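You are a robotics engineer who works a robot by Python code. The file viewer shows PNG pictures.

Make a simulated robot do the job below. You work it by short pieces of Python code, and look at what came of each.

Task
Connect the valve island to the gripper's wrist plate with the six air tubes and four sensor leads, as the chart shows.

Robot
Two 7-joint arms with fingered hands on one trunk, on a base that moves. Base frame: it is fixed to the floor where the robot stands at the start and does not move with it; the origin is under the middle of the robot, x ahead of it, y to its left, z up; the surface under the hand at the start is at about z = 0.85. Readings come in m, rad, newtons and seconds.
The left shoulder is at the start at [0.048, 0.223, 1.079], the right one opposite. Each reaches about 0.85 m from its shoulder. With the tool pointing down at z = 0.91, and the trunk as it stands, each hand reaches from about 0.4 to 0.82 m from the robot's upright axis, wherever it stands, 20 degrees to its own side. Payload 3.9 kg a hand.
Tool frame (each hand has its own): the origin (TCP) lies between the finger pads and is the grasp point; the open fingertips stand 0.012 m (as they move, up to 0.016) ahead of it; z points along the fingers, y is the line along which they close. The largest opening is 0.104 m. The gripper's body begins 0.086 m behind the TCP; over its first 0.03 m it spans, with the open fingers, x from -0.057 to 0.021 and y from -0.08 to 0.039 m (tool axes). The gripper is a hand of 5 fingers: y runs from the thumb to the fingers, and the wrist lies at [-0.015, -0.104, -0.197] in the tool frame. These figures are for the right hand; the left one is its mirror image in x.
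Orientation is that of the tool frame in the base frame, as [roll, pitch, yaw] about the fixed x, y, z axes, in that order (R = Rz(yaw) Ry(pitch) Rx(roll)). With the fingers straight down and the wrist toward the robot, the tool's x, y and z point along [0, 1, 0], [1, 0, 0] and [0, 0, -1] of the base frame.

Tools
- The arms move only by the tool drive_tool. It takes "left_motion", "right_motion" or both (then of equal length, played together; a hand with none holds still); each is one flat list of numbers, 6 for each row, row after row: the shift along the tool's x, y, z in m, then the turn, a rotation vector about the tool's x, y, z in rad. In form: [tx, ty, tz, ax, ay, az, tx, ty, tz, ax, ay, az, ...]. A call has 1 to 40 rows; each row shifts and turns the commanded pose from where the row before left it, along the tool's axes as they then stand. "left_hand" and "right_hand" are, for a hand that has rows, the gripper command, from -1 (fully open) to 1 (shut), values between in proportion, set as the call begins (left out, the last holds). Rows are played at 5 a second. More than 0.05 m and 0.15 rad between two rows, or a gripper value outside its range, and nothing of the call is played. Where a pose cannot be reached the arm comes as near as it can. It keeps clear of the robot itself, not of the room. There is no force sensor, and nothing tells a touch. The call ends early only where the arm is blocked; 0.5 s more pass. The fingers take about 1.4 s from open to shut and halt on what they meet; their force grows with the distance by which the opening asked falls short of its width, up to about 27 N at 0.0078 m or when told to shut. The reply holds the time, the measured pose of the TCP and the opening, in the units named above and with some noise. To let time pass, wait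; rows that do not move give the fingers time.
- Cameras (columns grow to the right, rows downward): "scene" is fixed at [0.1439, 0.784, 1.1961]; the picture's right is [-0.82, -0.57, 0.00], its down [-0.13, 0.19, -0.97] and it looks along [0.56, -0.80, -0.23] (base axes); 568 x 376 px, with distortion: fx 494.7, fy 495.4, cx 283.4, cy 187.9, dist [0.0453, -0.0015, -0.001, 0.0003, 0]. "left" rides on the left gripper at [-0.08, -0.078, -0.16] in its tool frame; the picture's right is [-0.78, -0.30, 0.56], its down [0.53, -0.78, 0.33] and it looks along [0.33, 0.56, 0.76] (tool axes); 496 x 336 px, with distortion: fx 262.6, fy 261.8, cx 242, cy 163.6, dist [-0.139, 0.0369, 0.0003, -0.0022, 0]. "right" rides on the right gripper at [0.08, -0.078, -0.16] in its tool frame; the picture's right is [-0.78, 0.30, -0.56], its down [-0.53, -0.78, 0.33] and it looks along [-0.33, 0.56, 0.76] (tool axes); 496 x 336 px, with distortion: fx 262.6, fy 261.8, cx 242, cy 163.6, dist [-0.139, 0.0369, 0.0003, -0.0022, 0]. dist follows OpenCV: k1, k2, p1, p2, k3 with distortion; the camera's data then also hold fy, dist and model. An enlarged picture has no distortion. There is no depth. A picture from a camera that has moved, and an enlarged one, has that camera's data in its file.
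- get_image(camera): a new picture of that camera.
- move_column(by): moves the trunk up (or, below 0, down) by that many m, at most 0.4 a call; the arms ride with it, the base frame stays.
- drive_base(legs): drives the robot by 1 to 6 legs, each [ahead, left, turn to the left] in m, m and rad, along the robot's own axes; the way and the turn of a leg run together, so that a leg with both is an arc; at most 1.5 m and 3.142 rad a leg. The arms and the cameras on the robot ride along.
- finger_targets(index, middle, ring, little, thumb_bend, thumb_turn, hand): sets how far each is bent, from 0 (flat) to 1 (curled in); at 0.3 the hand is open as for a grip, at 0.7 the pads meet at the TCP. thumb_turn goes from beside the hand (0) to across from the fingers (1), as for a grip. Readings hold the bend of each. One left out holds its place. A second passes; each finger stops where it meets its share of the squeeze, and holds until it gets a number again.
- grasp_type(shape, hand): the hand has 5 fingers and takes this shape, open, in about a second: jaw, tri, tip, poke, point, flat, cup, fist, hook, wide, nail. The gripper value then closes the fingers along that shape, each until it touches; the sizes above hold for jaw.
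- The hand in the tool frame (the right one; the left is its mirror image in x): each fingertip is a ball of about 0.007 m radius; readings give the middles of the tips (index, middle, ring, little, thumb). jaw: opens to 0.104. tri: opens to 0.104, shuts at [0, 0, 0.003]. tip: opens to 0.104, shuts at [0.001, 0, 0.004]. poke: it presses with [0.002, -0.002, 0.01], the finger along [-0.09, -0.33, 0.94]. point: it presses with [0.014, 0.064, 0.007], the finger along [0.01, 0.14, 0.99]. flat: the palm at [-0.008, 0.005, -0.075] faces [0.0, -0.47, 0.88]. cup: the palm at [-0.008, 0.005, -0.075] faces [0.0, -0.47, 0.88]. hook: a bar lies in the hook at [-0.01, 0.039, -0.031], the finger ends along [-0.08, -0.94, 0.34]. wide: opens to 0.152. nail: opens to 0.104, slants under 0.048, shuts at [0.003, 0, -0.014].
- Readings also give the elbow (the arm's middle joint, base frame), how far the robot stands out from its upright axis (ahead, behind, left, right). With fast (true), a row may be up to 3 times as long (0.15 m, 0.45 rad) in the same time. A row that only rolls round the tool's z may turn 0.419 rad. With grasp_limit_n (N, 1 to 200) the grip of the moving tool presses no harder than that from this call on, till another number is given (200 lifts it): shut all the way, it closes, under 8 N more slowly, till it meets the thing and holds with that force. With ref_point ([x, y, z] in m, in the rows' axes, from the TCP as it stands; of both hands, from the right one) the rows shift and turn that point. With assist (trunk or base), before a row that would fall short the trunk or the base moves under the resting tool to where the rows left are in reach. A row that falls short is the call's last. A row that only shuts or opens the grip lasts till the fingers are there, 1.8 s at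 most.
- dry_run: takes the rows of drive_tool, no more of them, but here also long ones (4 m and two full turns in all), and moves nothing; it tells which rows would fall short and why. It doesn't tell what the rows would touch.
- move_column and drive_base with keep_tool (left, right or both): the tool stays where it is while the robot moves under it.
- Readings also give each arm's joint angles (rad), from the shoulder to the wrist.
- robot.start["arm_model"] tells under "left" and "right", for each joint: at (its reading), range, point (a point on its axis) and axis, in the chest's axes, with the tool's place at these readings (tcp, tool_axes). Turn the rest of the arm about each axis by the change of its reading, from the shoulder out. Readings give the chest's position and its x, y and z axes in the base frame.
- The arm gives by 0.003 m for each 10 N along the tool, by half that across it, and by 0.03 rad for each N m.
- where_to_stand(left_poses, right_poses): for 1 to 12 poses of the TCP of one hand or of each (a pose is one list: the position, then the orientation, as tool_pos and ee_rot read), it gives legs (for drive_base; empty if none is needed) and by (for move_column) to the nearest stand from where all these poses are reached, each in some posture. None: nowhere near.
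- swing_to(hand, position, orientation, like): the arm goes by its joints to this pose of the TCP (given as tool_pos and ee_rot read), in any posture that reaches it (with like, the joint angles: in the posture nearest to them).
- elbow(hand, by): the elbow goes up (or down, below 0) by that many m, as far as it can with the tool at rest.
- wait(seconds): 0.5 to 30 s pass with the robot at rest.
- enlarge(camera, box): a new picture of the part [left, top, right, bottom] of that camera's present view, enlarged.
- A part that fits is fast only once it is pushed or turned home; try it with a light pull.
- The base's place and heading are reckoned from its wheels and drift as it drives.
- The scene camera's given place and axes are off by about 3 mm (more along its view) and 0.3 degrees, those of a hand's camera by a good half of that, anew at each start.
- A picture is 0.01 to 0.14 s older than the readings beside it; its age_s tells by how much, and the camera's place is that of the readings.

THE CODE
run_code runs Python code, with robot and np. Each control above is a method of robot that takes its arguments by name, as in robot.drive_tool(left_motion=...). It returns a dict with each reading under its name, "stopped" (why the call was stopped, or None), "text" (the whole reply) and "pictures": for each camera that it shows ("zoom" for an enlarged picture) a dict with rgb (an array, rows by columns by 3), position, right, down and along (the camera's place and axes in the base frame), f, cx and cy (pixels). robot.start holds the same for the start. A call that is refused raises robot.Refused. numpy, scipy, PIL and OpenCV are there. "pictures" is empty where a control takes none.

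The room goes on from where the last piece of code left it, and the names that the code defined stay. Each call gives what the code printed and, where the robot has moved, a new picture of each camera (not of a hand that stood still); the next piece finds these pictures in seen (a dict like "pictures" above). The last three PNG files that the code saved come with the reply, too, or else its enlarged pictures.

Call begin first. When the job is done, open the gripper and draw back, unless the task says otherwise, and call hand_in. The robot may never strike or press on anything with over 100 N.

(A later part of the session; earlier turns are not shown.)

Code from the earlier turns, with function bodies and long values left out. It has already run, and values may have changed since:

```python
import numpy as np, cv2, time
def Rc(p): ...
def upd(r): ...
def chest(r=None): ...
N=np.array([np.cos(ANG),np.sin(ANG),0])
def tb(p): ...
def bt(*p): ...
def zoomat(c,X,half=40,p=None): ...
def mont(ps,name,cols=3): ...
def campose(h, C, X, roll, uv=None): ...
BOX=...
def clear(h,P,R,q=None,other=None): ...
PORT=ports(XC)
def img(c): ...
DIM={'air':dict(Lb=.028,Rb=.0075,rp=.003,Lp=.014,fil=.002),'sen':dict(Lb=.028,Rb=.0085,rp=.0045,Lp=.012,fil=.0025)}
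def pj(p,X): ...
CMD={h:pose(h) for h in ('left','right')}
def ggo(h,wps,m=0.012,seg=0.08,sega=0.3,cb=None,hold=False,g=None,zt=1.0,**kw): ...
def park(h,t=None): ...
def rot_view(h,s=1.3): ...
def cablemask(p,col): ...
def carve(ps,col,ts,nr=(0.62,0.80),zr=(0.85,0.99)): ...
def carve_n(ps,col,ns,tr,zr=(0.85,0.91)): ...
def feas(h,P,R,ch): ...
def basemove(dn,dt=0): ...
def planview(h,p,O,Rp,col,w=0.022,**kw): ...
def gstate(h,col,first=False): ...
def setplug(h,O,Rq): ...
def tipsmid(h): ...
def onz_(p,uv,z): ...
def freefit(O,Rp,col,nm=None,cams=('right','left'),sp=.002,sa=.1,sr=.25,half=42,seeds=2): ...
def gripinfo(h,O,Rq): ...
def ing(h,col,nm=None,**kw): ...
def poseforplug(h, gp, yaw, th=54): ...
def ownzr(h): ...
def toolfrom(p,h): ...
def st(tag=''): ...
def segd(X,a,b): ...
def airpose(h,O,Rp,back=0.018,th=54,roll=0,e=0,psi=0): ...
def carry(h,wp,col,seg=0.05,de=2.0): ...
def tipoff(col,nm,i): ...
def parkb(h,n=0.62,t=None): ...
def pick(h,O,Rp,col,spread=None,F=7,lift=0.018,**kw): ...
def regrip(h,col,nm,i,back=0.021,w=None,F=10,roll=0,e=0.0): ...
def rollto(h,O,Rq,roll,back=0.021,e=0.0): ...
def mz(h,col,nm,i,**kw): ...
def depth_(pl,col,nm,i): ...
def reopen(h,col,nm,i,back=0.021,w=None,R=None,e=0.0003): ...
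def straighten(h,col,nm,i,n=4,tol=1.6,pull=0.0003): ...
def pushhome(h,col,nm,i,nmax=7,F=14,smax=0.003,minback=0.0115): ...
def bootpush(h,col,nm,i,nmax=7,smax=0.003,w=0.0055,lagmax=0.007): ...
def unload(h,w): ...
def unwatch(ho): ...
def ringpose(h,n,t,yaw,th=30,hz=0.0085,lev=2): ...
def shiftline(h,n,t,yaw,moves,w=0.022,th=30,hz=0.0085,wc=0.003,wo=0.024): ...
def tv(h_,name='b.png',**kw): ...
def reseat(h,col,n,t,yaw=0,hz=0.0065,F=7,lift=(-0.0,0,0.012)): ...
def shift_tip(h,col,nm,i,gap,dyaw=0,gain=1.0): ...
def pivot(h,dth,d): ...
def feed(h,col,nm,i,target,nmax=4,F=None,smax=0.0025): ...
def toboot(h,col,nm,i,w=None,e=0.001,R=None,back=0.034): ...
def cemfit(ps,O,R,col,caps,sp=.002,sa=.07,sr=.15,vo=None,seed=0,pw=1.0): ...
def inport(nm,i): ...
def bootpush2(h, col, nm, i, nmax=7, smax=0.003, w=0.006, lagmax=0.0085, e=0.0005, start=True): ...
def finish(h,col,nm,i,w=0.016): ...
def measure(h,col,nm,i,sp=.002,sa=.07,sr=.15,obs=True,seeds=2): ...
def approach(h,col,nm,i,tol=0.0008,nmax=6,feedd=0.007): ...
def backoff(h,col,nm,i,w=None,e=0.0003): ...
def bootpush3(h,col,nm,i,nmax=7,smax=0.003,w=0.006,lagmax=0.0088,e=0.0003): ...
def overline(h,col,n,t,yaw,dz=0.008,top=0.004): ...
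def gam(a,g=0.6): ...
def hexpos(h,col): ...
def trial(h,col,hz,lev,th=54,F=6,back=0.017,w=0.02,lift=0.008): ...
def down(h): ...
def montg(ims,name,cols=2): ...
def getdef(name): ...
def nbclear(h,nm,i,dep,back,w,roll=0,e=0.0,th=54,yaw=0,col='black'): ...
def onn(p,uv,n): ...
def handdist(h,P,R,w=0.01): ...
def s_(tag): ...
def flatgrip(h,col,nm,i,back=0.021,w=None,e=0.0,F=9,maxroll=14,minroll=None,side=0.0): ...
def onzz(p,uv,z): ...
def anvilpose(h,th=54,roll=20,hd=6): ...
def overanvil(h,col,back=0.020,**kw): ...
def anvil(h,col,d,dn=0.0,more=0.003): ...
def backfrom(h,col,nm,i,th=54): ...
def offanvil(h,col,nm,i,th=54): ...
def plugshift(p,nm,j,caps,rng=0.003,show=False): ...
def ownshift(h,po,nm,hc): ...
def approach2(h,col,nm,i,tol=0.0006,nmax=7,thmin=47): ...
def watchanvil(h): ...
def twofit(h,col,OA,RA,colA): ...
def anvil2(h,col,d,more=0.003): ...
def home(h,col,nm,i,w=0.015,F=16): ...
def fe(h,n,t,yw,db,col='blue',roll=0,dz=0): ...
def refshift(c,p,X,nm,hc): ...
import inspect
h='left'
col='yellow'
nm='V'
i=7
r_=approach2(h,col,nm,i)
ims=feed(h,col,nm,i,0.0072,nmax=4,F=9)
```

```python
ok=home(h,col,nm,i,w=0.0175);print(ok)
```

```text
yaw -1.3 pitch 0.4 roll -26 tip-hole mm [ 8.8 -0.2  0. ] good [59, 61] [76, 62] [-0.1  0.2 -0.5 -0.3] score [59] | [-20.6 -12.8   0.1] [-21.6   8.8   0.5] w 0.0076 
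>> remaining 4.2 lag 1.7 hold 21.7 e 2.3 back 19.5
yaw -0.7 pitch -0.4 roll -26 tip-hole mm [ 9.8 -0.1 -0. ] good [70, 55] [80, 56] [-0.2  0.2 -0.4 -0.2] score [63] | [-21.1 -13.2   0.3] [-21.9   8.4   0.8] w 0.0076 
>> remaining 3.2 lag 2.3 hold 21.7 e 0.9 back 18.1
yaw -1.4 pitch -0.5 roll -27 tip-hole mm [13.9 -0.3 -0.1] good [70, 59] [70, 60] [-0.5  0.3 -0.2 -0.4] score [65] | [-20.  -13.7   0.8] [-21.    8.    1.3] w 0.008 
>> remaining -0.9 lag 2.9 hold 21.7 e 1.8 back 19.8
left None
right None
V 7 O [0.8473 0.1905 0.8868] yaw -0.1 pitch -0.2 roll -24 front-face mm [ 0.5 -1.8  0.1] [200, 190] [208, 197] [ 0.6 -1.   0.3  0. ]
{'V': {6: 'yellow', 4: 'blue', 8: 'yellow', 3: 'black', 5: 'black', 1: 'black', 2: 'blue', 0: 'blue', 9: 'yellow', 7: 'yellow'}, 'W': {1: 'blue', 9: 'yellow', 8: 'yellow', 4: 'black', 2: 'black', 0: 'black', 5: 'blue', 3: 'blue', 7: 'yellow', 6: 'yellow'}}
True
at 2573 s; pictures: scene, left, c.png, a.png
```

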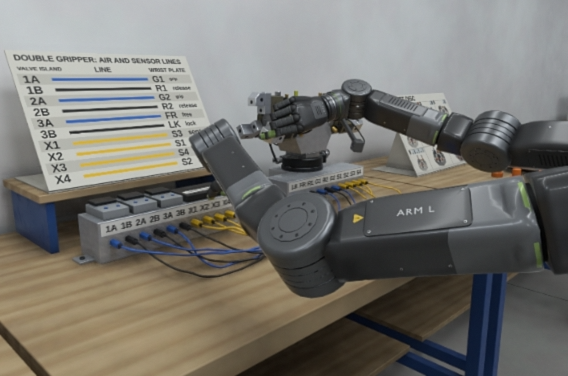

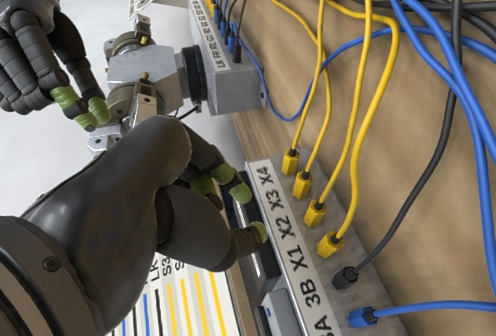

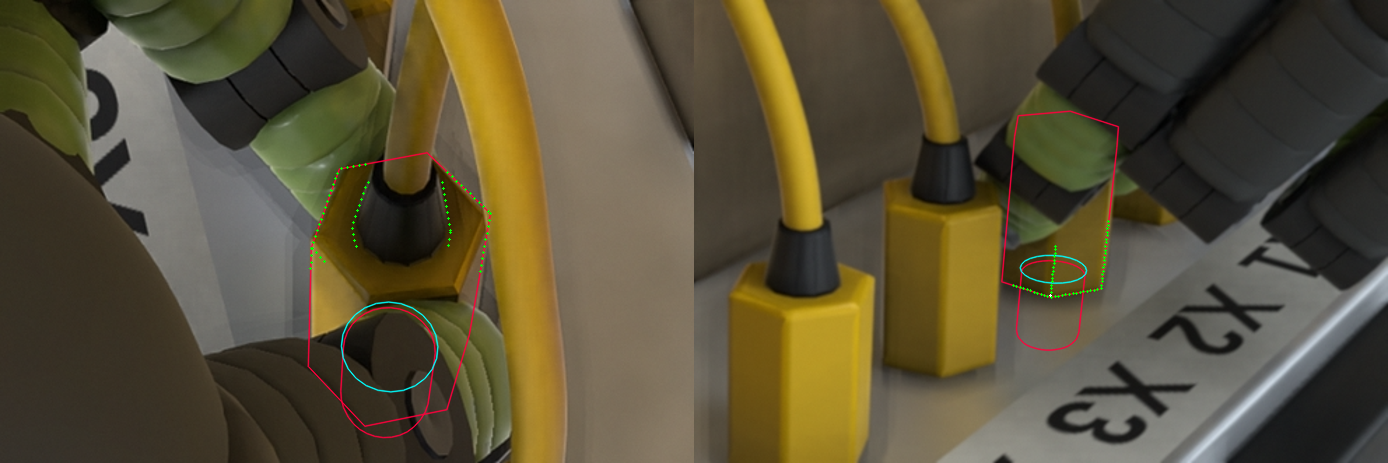

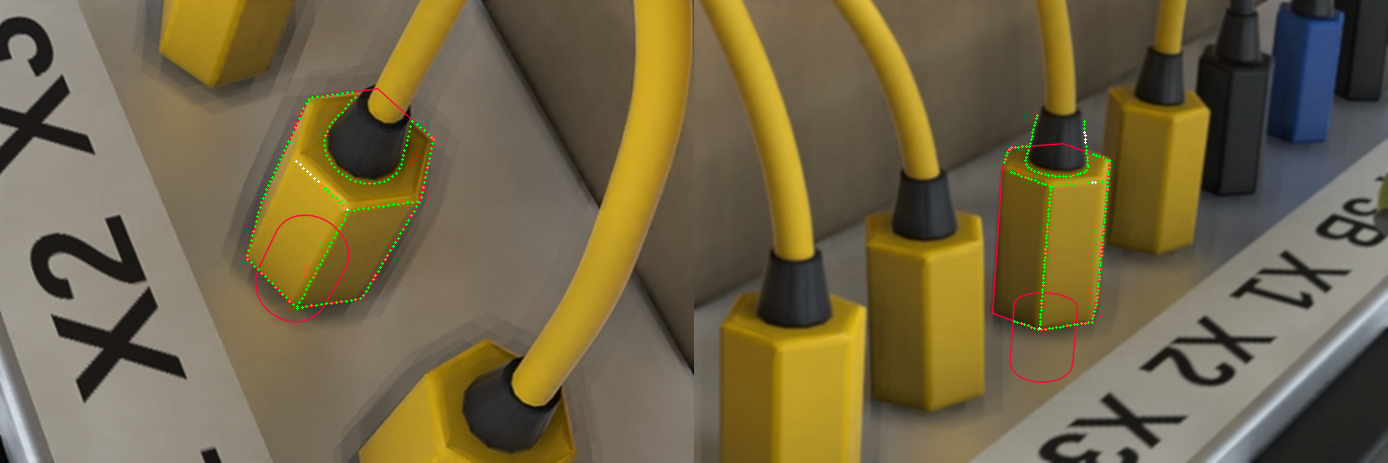

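```python
unwatch('right');park('left')
for f in ['campose','seat','ggo','guard','capsat','park','unwatch','overview','fkc','cemfit','topview']:
    s=getdef(f)
    if s is None:
        try: s=inspect.getsource(globals()[f])
        except Exception as e: s=f+str(inspect.signature(globals()[f]))
    print(s)
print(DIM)
```

```text
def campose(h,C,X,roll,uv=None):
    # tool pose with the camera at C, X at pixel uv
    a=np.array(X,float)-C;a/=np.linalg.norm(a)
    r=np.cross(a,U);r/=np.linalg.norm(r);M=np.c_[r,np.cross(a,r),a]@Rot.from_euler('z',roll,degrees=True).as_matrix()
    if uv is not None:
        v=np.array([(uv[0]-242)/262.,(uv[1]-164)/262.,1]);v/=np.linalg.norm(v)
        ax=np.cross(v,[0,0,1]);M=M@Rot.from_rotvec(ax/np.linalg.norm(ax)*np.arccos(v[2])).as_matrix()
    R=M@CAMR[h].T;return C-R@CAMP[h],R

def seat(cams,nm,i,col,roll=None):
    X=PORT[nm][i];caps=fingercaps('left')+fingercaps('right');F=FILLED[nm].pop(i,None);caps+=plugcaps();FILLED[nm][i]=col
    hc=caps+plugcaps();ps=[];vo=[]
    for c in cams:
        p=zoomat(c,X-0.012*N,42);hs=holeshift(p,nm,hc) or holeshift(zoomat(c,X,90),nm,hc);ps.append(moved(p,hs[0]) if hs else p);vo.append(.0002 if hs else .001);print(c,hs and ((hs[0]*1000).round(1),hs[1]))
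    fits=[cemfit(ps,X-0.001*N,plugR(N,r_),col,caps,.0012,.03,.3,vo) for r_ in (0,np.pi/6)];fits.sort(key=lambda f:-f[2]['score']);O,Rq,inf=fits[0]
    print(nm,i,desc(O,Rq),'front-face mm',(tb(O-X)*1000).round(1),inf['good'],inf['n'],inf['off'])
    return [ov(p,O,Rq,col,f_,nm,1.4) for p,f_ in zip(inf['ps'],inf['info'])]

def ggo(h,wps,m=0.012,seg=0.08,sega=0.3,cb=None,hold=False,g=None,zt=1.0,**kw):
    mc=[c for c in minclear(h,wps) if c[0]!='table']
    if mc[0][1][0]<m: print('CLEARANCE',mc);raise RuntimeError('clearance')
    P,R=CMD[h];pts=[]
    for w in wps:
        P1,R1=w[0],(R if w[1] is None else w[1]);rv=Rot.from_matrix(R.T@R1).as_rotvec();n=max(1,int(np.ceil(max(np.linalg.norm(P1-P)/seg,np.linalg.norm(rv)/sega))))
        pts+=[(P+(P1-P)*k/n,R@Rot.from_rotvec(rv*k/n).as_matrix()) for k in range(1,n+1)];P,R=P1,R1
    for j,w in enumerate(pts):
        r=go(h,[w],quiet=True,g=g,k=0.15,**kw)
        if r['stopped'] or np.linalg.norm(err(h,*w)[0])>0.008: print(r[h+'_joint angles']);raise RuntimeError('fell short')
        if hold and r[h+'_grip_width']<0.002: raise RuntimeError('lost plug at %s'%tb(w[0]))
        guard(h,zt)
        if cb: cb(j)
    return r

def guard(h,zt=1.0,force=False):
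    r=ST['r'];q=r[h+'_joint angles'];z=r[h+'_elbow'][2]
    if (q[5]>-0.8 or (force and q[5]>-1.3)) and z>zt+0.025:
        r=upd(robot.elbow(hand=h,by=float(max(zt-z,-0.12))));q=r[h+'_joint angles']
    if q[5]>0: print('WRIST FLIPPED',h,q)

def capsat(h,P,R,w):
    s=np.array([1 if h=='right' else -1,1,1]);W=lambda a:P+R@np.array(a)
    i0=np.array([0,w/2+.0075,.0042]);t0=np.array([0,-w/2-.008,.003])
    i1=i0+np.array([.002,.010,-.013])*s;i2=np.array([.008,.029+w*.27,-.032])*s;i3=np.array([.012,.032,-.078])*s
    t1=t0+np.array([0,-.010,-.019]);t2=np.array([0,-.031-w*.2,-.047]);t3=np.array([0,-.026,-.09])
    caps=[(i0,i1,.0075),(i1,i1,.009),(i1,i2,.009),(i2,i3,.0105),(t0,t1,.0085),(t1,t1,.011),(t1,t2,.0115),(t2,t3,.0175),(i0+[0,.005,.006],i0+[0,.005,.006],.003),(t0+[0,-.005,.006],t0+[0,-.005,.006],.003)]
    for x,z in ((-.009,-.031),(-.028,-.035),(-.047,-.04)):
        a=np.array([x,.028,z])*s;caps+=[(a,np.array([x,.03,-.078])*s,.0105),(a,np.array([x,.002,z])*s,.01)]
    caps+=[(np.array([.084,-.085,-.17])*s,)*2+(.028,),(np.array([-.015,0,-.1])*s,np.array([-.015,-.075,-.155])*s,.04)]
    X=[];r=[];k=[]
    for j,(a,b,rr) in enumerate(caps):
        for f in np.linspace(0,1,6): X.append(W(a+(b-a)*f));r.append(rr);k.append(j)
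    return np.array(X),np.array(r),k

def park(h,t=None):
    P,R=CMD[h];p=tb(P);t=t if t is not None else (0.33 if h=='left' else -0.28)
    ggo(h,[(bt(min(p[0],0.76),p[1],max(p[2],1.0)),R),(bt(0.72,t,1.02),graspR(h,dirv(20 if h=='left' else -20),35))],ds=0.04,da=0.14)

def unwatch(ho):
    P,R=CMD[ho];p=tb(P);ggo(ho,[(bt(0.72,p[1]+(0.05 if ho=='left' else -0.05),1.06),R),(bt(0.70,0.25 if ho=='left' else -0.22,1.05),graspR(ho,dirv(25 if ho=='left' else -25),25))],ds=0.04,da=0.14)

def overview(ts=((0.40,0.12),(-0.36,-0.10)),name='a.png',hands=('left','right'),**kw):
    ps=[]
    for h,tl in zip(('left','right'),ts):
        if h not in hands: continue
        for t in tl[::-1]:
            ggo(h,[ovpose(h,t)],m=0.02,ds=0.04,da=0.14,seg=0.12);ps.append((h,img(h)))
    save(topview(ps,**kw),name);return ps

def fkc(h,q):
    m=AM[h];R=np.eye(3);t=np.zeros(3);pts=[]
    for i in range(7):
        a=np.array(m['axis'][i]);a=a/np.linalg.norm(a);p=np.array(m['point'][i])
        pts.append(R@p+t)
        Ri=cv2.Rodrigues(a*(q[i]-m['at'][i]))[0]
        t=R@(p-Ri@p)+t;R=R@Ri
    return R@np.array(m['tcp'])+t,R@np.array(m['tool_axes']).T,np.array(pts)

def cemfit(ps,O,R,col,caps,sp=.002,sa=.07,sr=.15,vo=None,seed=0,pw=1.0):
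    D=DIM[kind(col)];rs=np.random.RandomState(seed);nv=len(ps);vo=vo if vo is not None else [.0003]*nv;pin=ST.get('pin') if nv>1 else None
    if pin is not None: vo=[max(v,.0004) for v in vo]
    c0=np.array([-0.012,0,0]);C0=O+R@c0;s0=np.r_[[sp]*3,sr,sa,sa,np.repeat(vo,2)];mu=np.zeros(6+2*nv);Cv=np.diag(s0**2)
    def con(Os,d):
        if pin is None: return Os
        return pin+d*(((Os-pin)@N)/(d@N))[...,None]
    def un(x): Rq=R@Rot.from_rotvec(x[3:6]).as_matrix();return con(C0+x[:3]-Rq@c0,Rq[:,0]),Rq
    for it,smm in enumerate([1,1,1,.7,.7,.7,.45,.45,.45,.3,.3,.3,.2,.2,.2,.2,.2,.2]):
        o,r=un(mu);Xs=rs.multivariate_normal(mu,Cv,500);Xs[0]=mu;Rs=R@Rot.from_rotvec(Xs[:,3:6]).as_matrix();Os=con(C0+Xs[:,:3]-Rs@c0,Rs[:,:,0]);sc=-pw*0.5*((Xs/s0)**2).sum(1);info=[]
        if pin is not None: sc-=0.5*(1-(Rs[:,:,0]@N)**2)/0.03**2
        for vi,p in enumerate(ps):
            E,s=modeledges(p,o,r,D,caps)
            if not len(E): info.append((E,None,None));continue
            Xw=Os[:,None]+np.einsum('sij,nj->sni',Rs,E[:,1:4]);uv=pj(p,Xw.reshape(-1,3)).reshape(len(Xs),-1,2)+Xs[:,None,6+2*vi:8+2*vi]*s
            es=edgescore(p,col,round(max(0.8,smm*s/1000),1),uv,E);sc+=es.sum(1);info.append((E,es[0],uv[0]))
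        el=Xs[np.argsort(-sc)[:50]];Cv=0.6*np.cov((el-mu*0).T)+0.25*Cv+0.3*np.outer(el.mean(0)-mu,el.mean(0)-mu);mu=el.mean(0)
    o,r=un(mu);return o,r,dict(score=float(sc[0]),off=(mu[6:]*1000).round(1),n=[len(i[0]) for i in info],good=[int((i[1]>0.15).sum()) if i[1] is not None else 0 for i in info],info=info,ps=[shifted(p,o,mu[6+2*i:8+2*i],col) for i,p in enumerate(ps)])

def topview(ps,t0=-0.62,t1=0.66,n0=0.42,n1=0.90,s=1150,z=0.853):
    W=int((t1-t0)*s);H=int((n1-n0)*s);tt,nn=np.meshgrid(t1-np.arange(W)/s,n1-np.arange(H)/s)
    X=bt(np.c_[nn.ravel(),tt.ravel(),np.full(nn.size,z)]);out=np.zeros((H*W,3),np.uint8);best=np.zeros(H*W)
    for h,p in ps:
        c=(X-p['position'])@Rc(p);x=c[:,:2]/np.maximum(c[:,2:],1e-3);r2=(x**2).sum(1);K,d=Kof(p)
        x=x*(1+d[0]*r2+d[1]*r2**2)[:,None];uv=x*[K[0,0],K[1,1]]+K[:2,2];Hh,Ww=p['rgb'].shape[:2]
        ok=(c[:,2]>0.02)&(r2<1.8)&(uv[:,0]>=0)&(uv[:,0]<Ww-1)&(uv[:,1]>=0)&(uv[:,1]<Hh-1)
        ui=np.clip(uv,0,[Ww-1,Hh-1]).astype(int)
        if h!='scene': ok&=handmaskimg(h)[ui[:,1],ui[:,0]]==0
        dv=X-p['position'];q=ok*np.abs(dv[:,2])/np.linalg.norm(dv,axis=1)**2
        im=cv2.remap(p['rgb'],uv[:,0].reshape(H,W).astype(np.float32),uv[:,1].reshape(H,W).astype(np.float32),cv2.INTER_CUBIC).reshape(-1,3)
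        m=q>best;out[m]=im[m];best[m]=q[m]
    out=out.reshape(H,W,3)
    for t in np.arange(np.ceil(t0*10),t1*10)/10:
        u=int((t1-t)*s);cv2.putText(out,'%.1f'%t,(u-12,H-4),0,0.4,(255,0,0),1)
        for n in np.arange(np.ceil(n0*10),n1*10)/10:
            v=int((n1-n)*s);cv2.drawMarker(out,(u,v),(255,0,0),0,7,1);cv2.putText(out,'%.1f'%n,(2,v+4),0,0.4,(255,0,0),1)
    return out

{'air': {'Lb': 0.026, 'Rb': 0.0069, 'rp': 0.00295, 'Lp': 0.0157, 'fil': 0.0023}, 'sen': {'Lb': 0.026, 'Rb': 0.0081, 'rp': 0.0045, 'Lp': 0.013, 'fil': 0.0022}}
at 2585 s; pictures: scene, right, left
```

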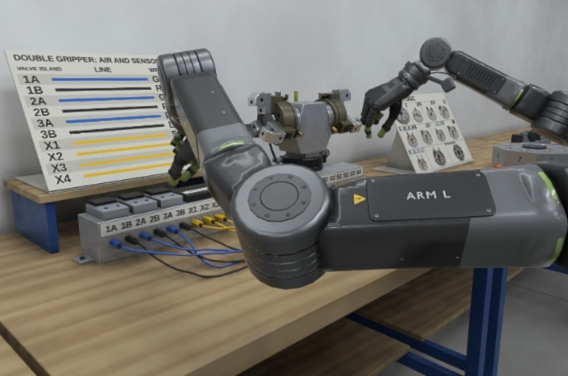

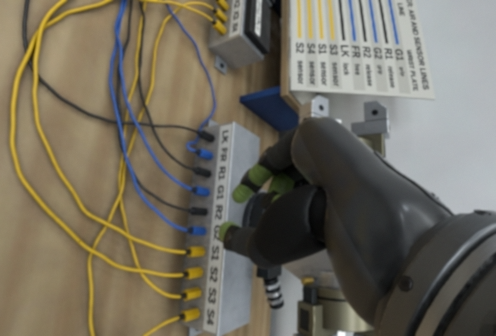

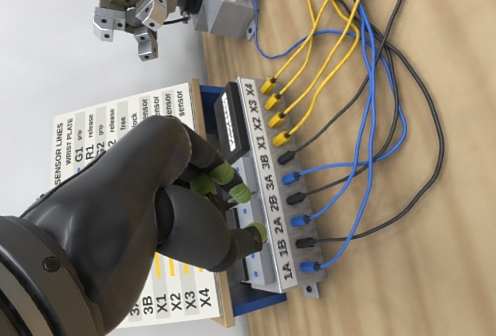

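```python
for f in ['minclear','clear','ovpose','plugcaps','fingercaps','zoom','img','montg','mont']:
    if f not in globals(): print('no',f);continue
    s=getdef(f)
    if s is None:
        try: s=inspect.getsource(globals()[f])
        except Exception as e: s=f+str(inspect.signature(globals()[f]))
    print(s)
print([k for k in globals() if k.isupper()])
```

```text
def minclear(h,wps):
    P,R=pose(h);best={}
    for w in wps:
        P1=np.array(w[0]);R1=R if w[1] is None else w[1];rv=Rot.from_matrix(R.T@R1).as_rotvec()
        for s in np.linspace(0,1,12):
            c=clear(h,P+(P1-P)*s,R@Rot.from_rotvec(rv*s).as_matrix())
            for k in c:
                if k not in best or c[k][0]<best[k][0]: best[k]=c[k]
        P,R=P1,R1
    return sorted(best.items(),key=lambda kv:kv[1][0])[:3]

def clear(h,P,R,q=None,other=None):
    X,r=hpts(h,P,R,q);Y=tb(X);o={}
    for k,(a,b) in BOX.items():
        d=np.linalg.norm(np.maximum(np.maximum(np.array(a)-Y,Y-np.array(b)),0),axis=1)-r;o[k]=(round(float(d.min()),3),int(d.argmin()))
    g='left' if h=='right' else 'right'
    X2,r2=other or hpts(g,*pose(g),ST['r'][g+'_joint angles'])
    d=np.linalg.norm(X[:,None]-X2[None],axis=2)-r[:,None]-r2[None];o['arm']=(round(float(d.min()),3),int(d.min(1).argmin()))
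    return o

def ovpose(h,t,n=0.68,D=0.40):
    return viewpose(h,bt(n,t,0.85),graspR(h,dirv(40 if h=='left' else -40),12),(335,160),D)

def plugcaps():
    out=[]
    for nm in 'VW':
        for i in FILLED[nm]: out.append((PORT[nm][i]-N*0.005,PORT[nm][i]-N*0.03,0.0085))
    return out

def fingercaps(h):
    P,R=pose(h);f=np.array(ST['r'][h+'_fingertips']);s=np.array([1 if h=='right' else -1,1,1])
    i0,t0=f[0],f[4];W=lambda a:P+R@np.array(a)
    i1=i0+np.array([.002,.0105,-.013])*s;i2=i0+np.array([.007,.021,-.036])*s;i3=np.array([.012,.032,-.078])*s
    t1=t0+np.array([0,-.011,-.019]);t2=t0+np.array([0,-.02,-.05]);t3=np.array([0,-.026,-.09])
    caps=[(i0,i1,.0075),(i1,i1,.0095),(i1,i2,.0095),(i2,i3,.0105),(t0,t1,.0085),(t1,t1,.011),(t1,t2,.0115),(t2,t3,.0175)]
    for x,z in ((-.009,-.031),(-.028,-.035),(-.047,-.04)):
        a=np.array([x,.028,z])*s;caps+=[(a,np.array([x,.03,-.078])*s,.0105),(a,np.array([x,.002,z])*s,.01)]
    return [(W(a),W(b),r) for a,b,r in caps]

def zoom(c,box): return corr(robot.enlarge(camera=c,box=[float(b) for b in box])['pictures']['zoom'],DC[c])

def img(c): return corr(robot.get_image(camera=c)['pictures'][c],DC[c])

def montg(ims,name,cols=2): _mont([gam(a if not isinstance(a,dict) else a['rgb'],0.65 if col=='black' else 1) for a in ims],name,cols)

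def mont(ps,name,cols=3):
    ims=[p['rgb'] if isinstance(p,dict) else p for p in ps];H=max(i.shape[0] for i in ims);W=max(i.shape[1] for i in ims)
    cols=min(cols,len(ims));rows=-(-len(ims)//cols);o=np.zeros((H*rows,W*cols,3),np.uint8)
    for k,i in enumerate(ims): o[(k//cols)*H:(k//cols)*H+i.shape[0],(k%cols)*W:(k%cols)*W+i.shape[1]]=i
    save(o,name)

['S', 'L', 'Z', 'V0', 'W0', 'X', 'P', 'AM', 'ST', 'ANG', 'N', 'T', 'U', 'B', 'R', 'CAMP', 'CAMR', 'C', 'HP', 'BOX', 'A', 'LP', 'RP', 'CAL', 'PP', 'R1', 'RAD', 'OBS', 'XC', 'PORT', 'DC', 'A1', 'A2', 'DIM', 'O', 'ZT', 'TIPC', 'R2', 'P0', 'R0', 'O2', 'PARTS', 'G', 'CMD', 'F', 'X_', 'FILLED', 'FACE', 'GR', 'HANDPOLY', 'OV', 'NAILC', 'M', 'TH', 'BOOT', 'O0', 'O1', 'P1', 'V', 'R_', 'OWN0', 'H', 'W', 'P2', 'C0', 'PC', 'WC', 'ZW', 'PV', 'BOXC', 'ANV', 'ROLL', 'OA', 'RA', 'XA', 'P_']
at 2585 s; pictures: none, as the robot has not moved
```

```python
print(BOX)
c0,C0=chest()
def search(h,X,Cs,ch,uvs=None,rolls=range(0,360,20),mc=0.035):
    out=[];uvs=uvs or [(85,150),(110,90),(110,250),(200,70)]
    far=(np.array([[5.,5,5]]),np.array([0.01]))
    for Ct in Cs:
        C_=bt(*Ct)
        for uv in uvs:
            u_=uv if h=='right' else (484-uv[0],uv[1])
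            for ro in rolls:
                P,R=campose(h,C_,X,ro,u_);cl=clear(h,P,R,other=far);m=min(v[0] for v in cl.values())
                if m<mc: continue
                wr=P+R@(np.array([-0.015,-0.104,-0.197])*[1 if h=='right' else -1,1,1])
                if tb(wr)[0]>0.80: continue
                f=feas(h,P,R,ch)
                if f and f[0]>0.15: out.append((round(float(f[0]),2),m,Ct,u_,ro,tb(P).round(3),f[1],float(f[2])))
    return sorted(out,key=lambda o:-o[0])
ch=(c0+bt(0.07,0,0),C0)
import time;t0_=time.time()
XV=(PORT['V'][2]+PORT['V'][3])/2
o=search('left',XV,[(0.83,0.33,1.20),(0.83,0.45,1.17),(0.83,0.55,1.10)],ch,rolls=range(0,360,30))
for x in o[:10]: print(x)
print(time.time()-t0_)
```

```text
{'table': ((0.44, -1.5, 0), (1.3, 1.5, 0.852)), 'valve': ((0.8465, 0.108, 0.85), (0.93, 0.427, 0.928)), 'valve2': ((0.852, 0.235, 0.85), (0.93, 0.42, 0.957)), 'chart': ((0.945, 0.03, 0.85), (1.2, 0.58, 1.3)), 'plate': ((0.847, -0.385, 0.85), (0.95, -0.0635, 0.929)), 'fix': ((0.885, -0.43, 0.96), (1.1, -0.02, 1.15)), 'fix2': ((0.86, -0.28, 0.92), (1.1, -0.17, 0.97)), 'sbox': ((0.8555, 0.115, 0.85), (0.92, 0.24, 0.942))}
(0.45, 0.056, (0.83, 0.33, 1.2), (374, 250), 330, array([0.83 , 0.411, 1.025]), -0.8, -1.5)
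(0.4, 0.076, (0.83, 0.33, 1.2), (374, 250), 300, array([0.79 , 0.395, 1.023]), -1.8, -1.6)
(0.25, 0.091, (0.83, 0.33, 1.2), (399, 150), 300, array([0.739, 0.354, 1.031]), -2.3, -1.8)
17.7815203666687
at 2585 s; pictures: none, as the robot has not moved
```

```python
parkb('left');parkb('right');basemove(0.06)
VIEWS={}
for h_,nm_,t_ in [('left','V',0.345),('left','V',0.195),('right','W',-0.145),('right','W',-0.30)]:
    X_=bt(0.845,t_,0.8867)
    o=search(h_,X_,[(0.835,t_,1.19)],None,uvs=[(110,250),(85,200)],rolls=(range(280,341,15) if h_=='left' else range(20,81,15)),mc=0.05)
    VIEWS[(h_,t_)]=o
    for x in o[:3]: print(h_,t_,x)
```

```text
base [0.0921 0.028  0.    ] -0.181
left 0.345 (0.45, 0.069, (0.835, 0.345, 1.19), (374, 250), 310, array([0.792, 0.412, 1.014]), -1.8, -1.6)
left 0.345 (0.37, 0.056, (0.835, 0.345, 1.19), (374, 250), 325, array([0.811, 0.422, 1.015]), -1.8, -1.4)
left 0.345 (0.3, 0.083, (0.835, 0.345, 1.19), (374, 250), 295, array([0.777, 0.397, 1.013]), -1.8, -1.7)
left 0.195 (0.48, 0.055, (0.835, 0.195, 1.19), (374, 250), 325, array([0.811, 0.272, 1.015]), -1.8, -1.5)
left 0.195 (0.34, 0.069, (0.835, 0.195, 1.19), (374, 250), 310, array([0.792, 0.262, 1.014]), -1.8, -1.7)
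left 0.195 (0.3, 0.082, (0.835, 0.195, 1.19), (399, 200), 325, array([0.777, 0.265, 1.02 ]), -1.8, -1.7)
right -0.145 (0.34, 0.052, (0.835, -0.145, 1.19), (110, 250), 50, array([ 0.791, -0.213,  1.011]), -1.8, -1.7)
right -0.145 (0.31, 0.052, (0.835, -0.145, 1.19), (85, 200), 35, array([ 0.775, -0.216,  1.017]), -1.8, -1.7)
right -0.145 (0.27, 0.051, (0.835, -0.145, 1.19), (110, 250), 65, array([ 0.775, -0.198,  1.01 ]), -2.3, -1.7)
right -0.3 (0.46, 0.052, (0.835, -0.3, 1.19), (110, 250), 50, array([ 0.791, -0.368,  1.011]), -1.8, -1.5)
right -0.3 (0.32, 0.051, (0.835, -0.3, 1.19), (110, 250), 65, array([ 0.775, -0.353,  1.01 ]), -1.8, -1.7)
right -0.3 (0.24, 0.051, (0.835, -0.3, 1.19), (85, 200), 50, array([ 0.759, -0.352,  1.016]), -1.3, -1.8)
at 2591 s; pictures: scene, right, left
```

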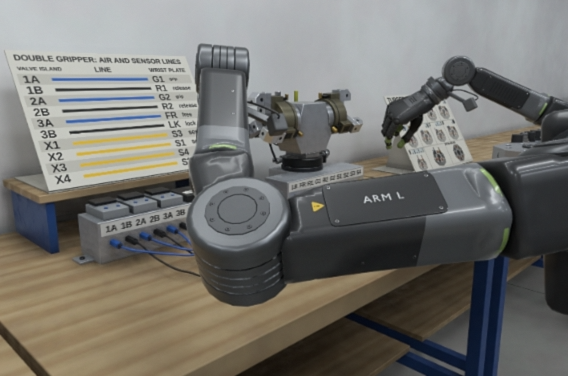

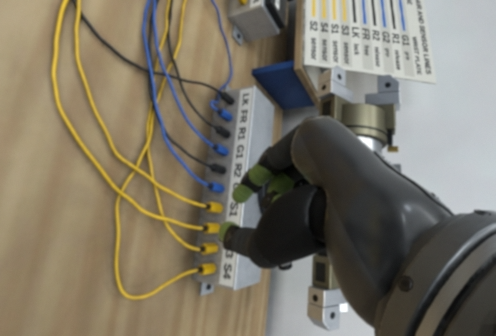

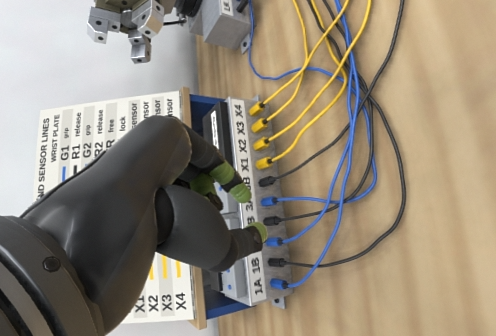

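```python
def gotoview(h,Ct,X,ro,uv):
    P,R=campose(h,bt(*Ct),X,ro,uv);p=tb(P)
    ggo(h,[(bt(0.72,p[1],1.04),R),(P,R)],m=0.03,ds=0.04,da=0.14,zt=1.25);upd(robot.wait(seconds=0.5))
def strip(h,nm,idx,half=42,sc=1.0):
    # rectified top view (n up) of each plug in the plane of the port axes
    p0=img(h);out=[]
    for j in idx:
        X=PORT[nm][j];p=zoomat(h,X-0.008*N,half,p0);x=tb(X);s=11000
        tt,nn=np.meshgrid(x[1]+0.016-np.arange(352)/s,x[0]+0.008-np.arange(460)/s)
        uv=pj(p,bt(np.c_[nn.ravel(),tt.ravel(),np.full(nn.size,x[2]+0.003)])).astype(np.float32)
        im=cv2.remap(p['rgb'],uv[:,0].reshape(nn.shape),uv[:,1].reshape(nn.shape),cv2.INTER_CUBIC);im=gam(im,0.8).copy()
        cv2.putText(im,NAMES[nm][j],(6,450),0,0.9,(255,0,0),2);out.append(im)
    return out
NAMES={'V':'1A 1B 2A 2B 3A 3B X1 X2 X3 X4'.split(),'W':'LK FR R1 G1 R2 G2 S1 S2 S3 S4'.split()}
gotoview('left',(0.835,0.345,1.19),bt(0.845,0.345,0.8867),310,(374,250))
mont(strip('left','V',range(5)),'a.png',5)
```

```text
at 2602 s; pictures: scene, left, a.png
```

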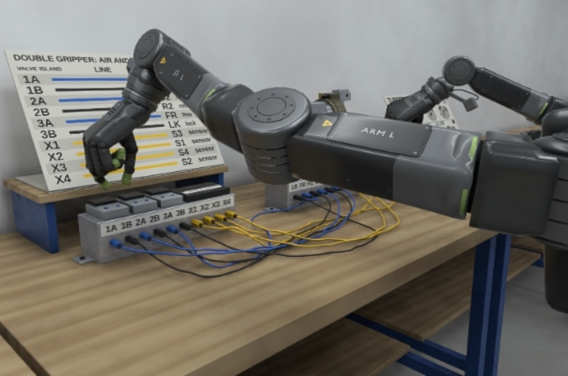

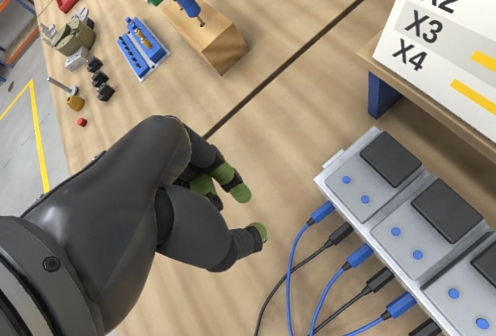

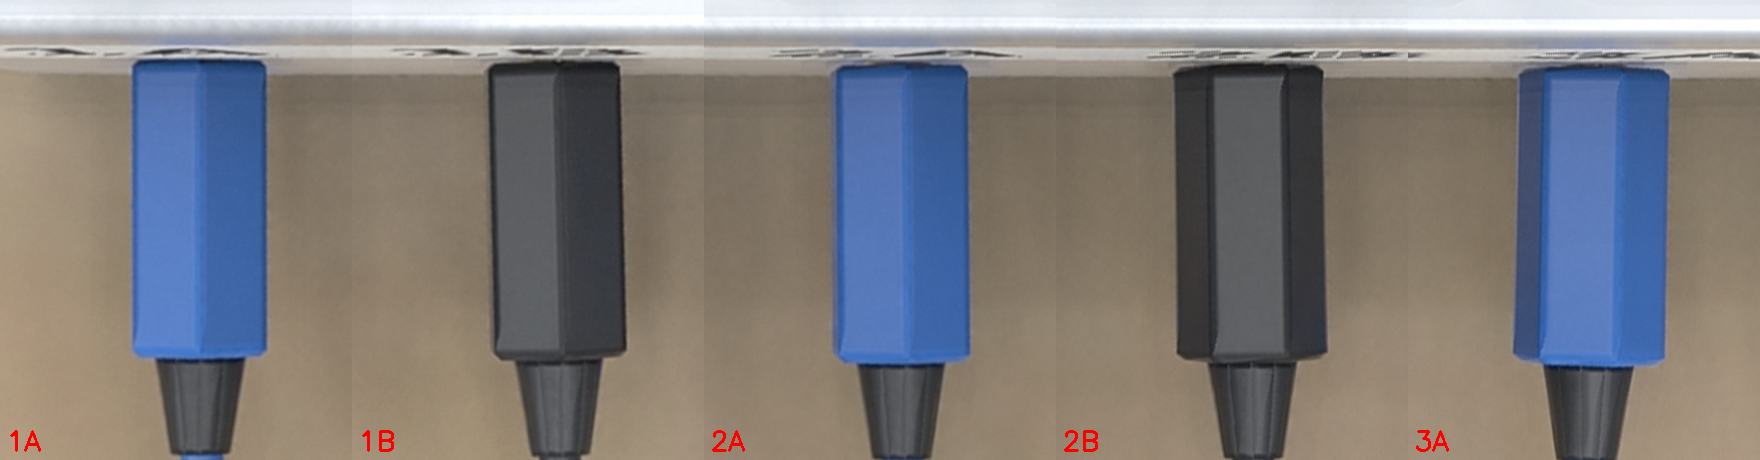

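```python
P,R=campose('left',bt(0.835,0.19,1.19),bt(0.845,0.19,0.8867),315,(374,250))
ggo('left',[(P,R)],m=0.03,ds=0.04,da=0.14,zt=1.25);upd(robot.wait(seconds=0.5))
mont(strip('left','V',range(5,10)),'a.png',5)
```

```text
at 2604 s; pictures: scene, left, a.png
```

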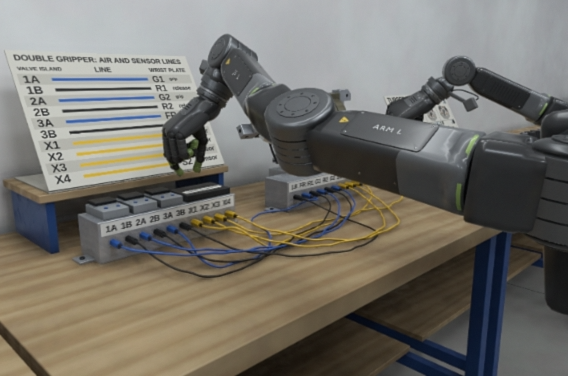

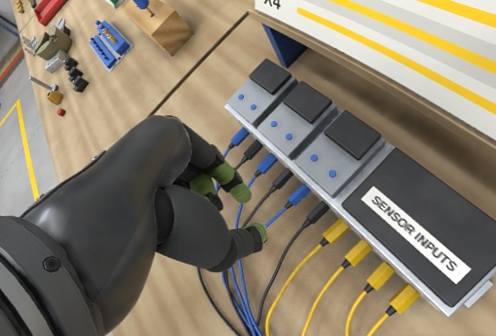

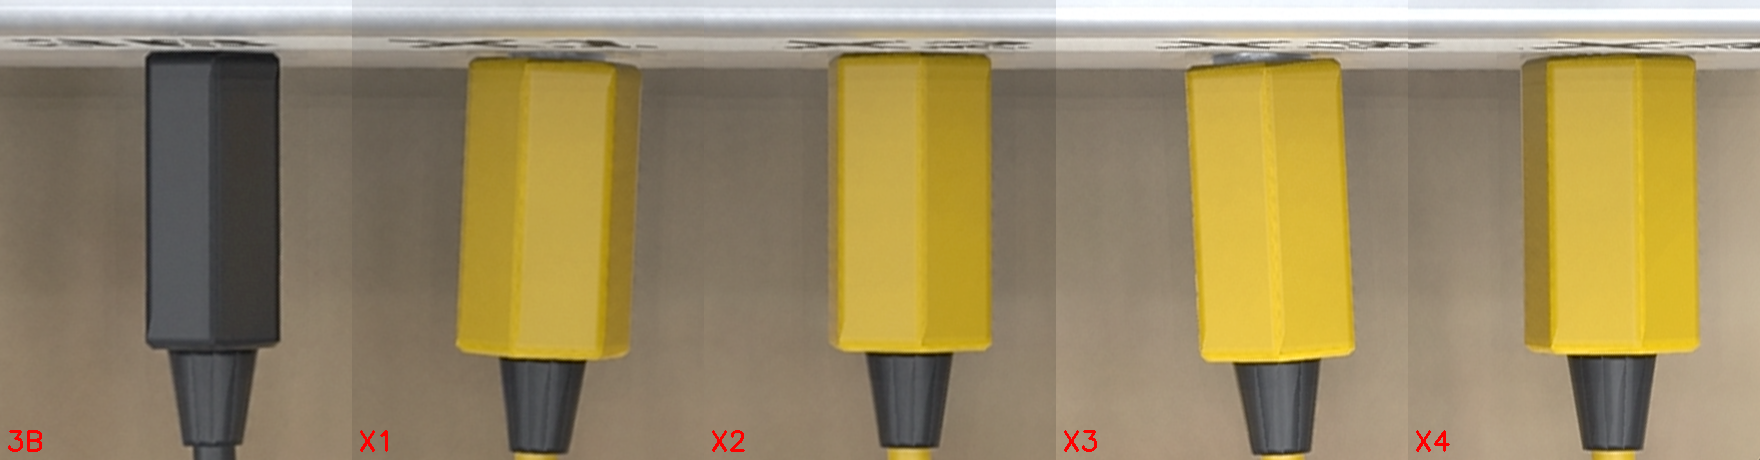

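```python
P,R=CMD['left'];ggo('left',[(bt(0.72,0.30,1.04),R)],m=0.03,ds=0.04,da=0.14,zt=1.25);park('left')
gotoview('right',(0.835,-0.145,1.19),bt(0.845,-0.145,0.8867),50,(110,250))
a_=strip('right','W',range(5))
P,R=campose('right',bt(0.835,-0.29,1.19),bt(0.845,-0.29,0.8867),50,(110,250))
ggo('right',[(P,R)],m=0.03,ds=0.04,da=0.14,zt=1.25);upd(robot.wait(seconds=0.5))
mont(a_+strip('right','W',range(5,10)),'a.png',5)
```

```text
at 2631 s; pictures: scene, right, left, a.png
```

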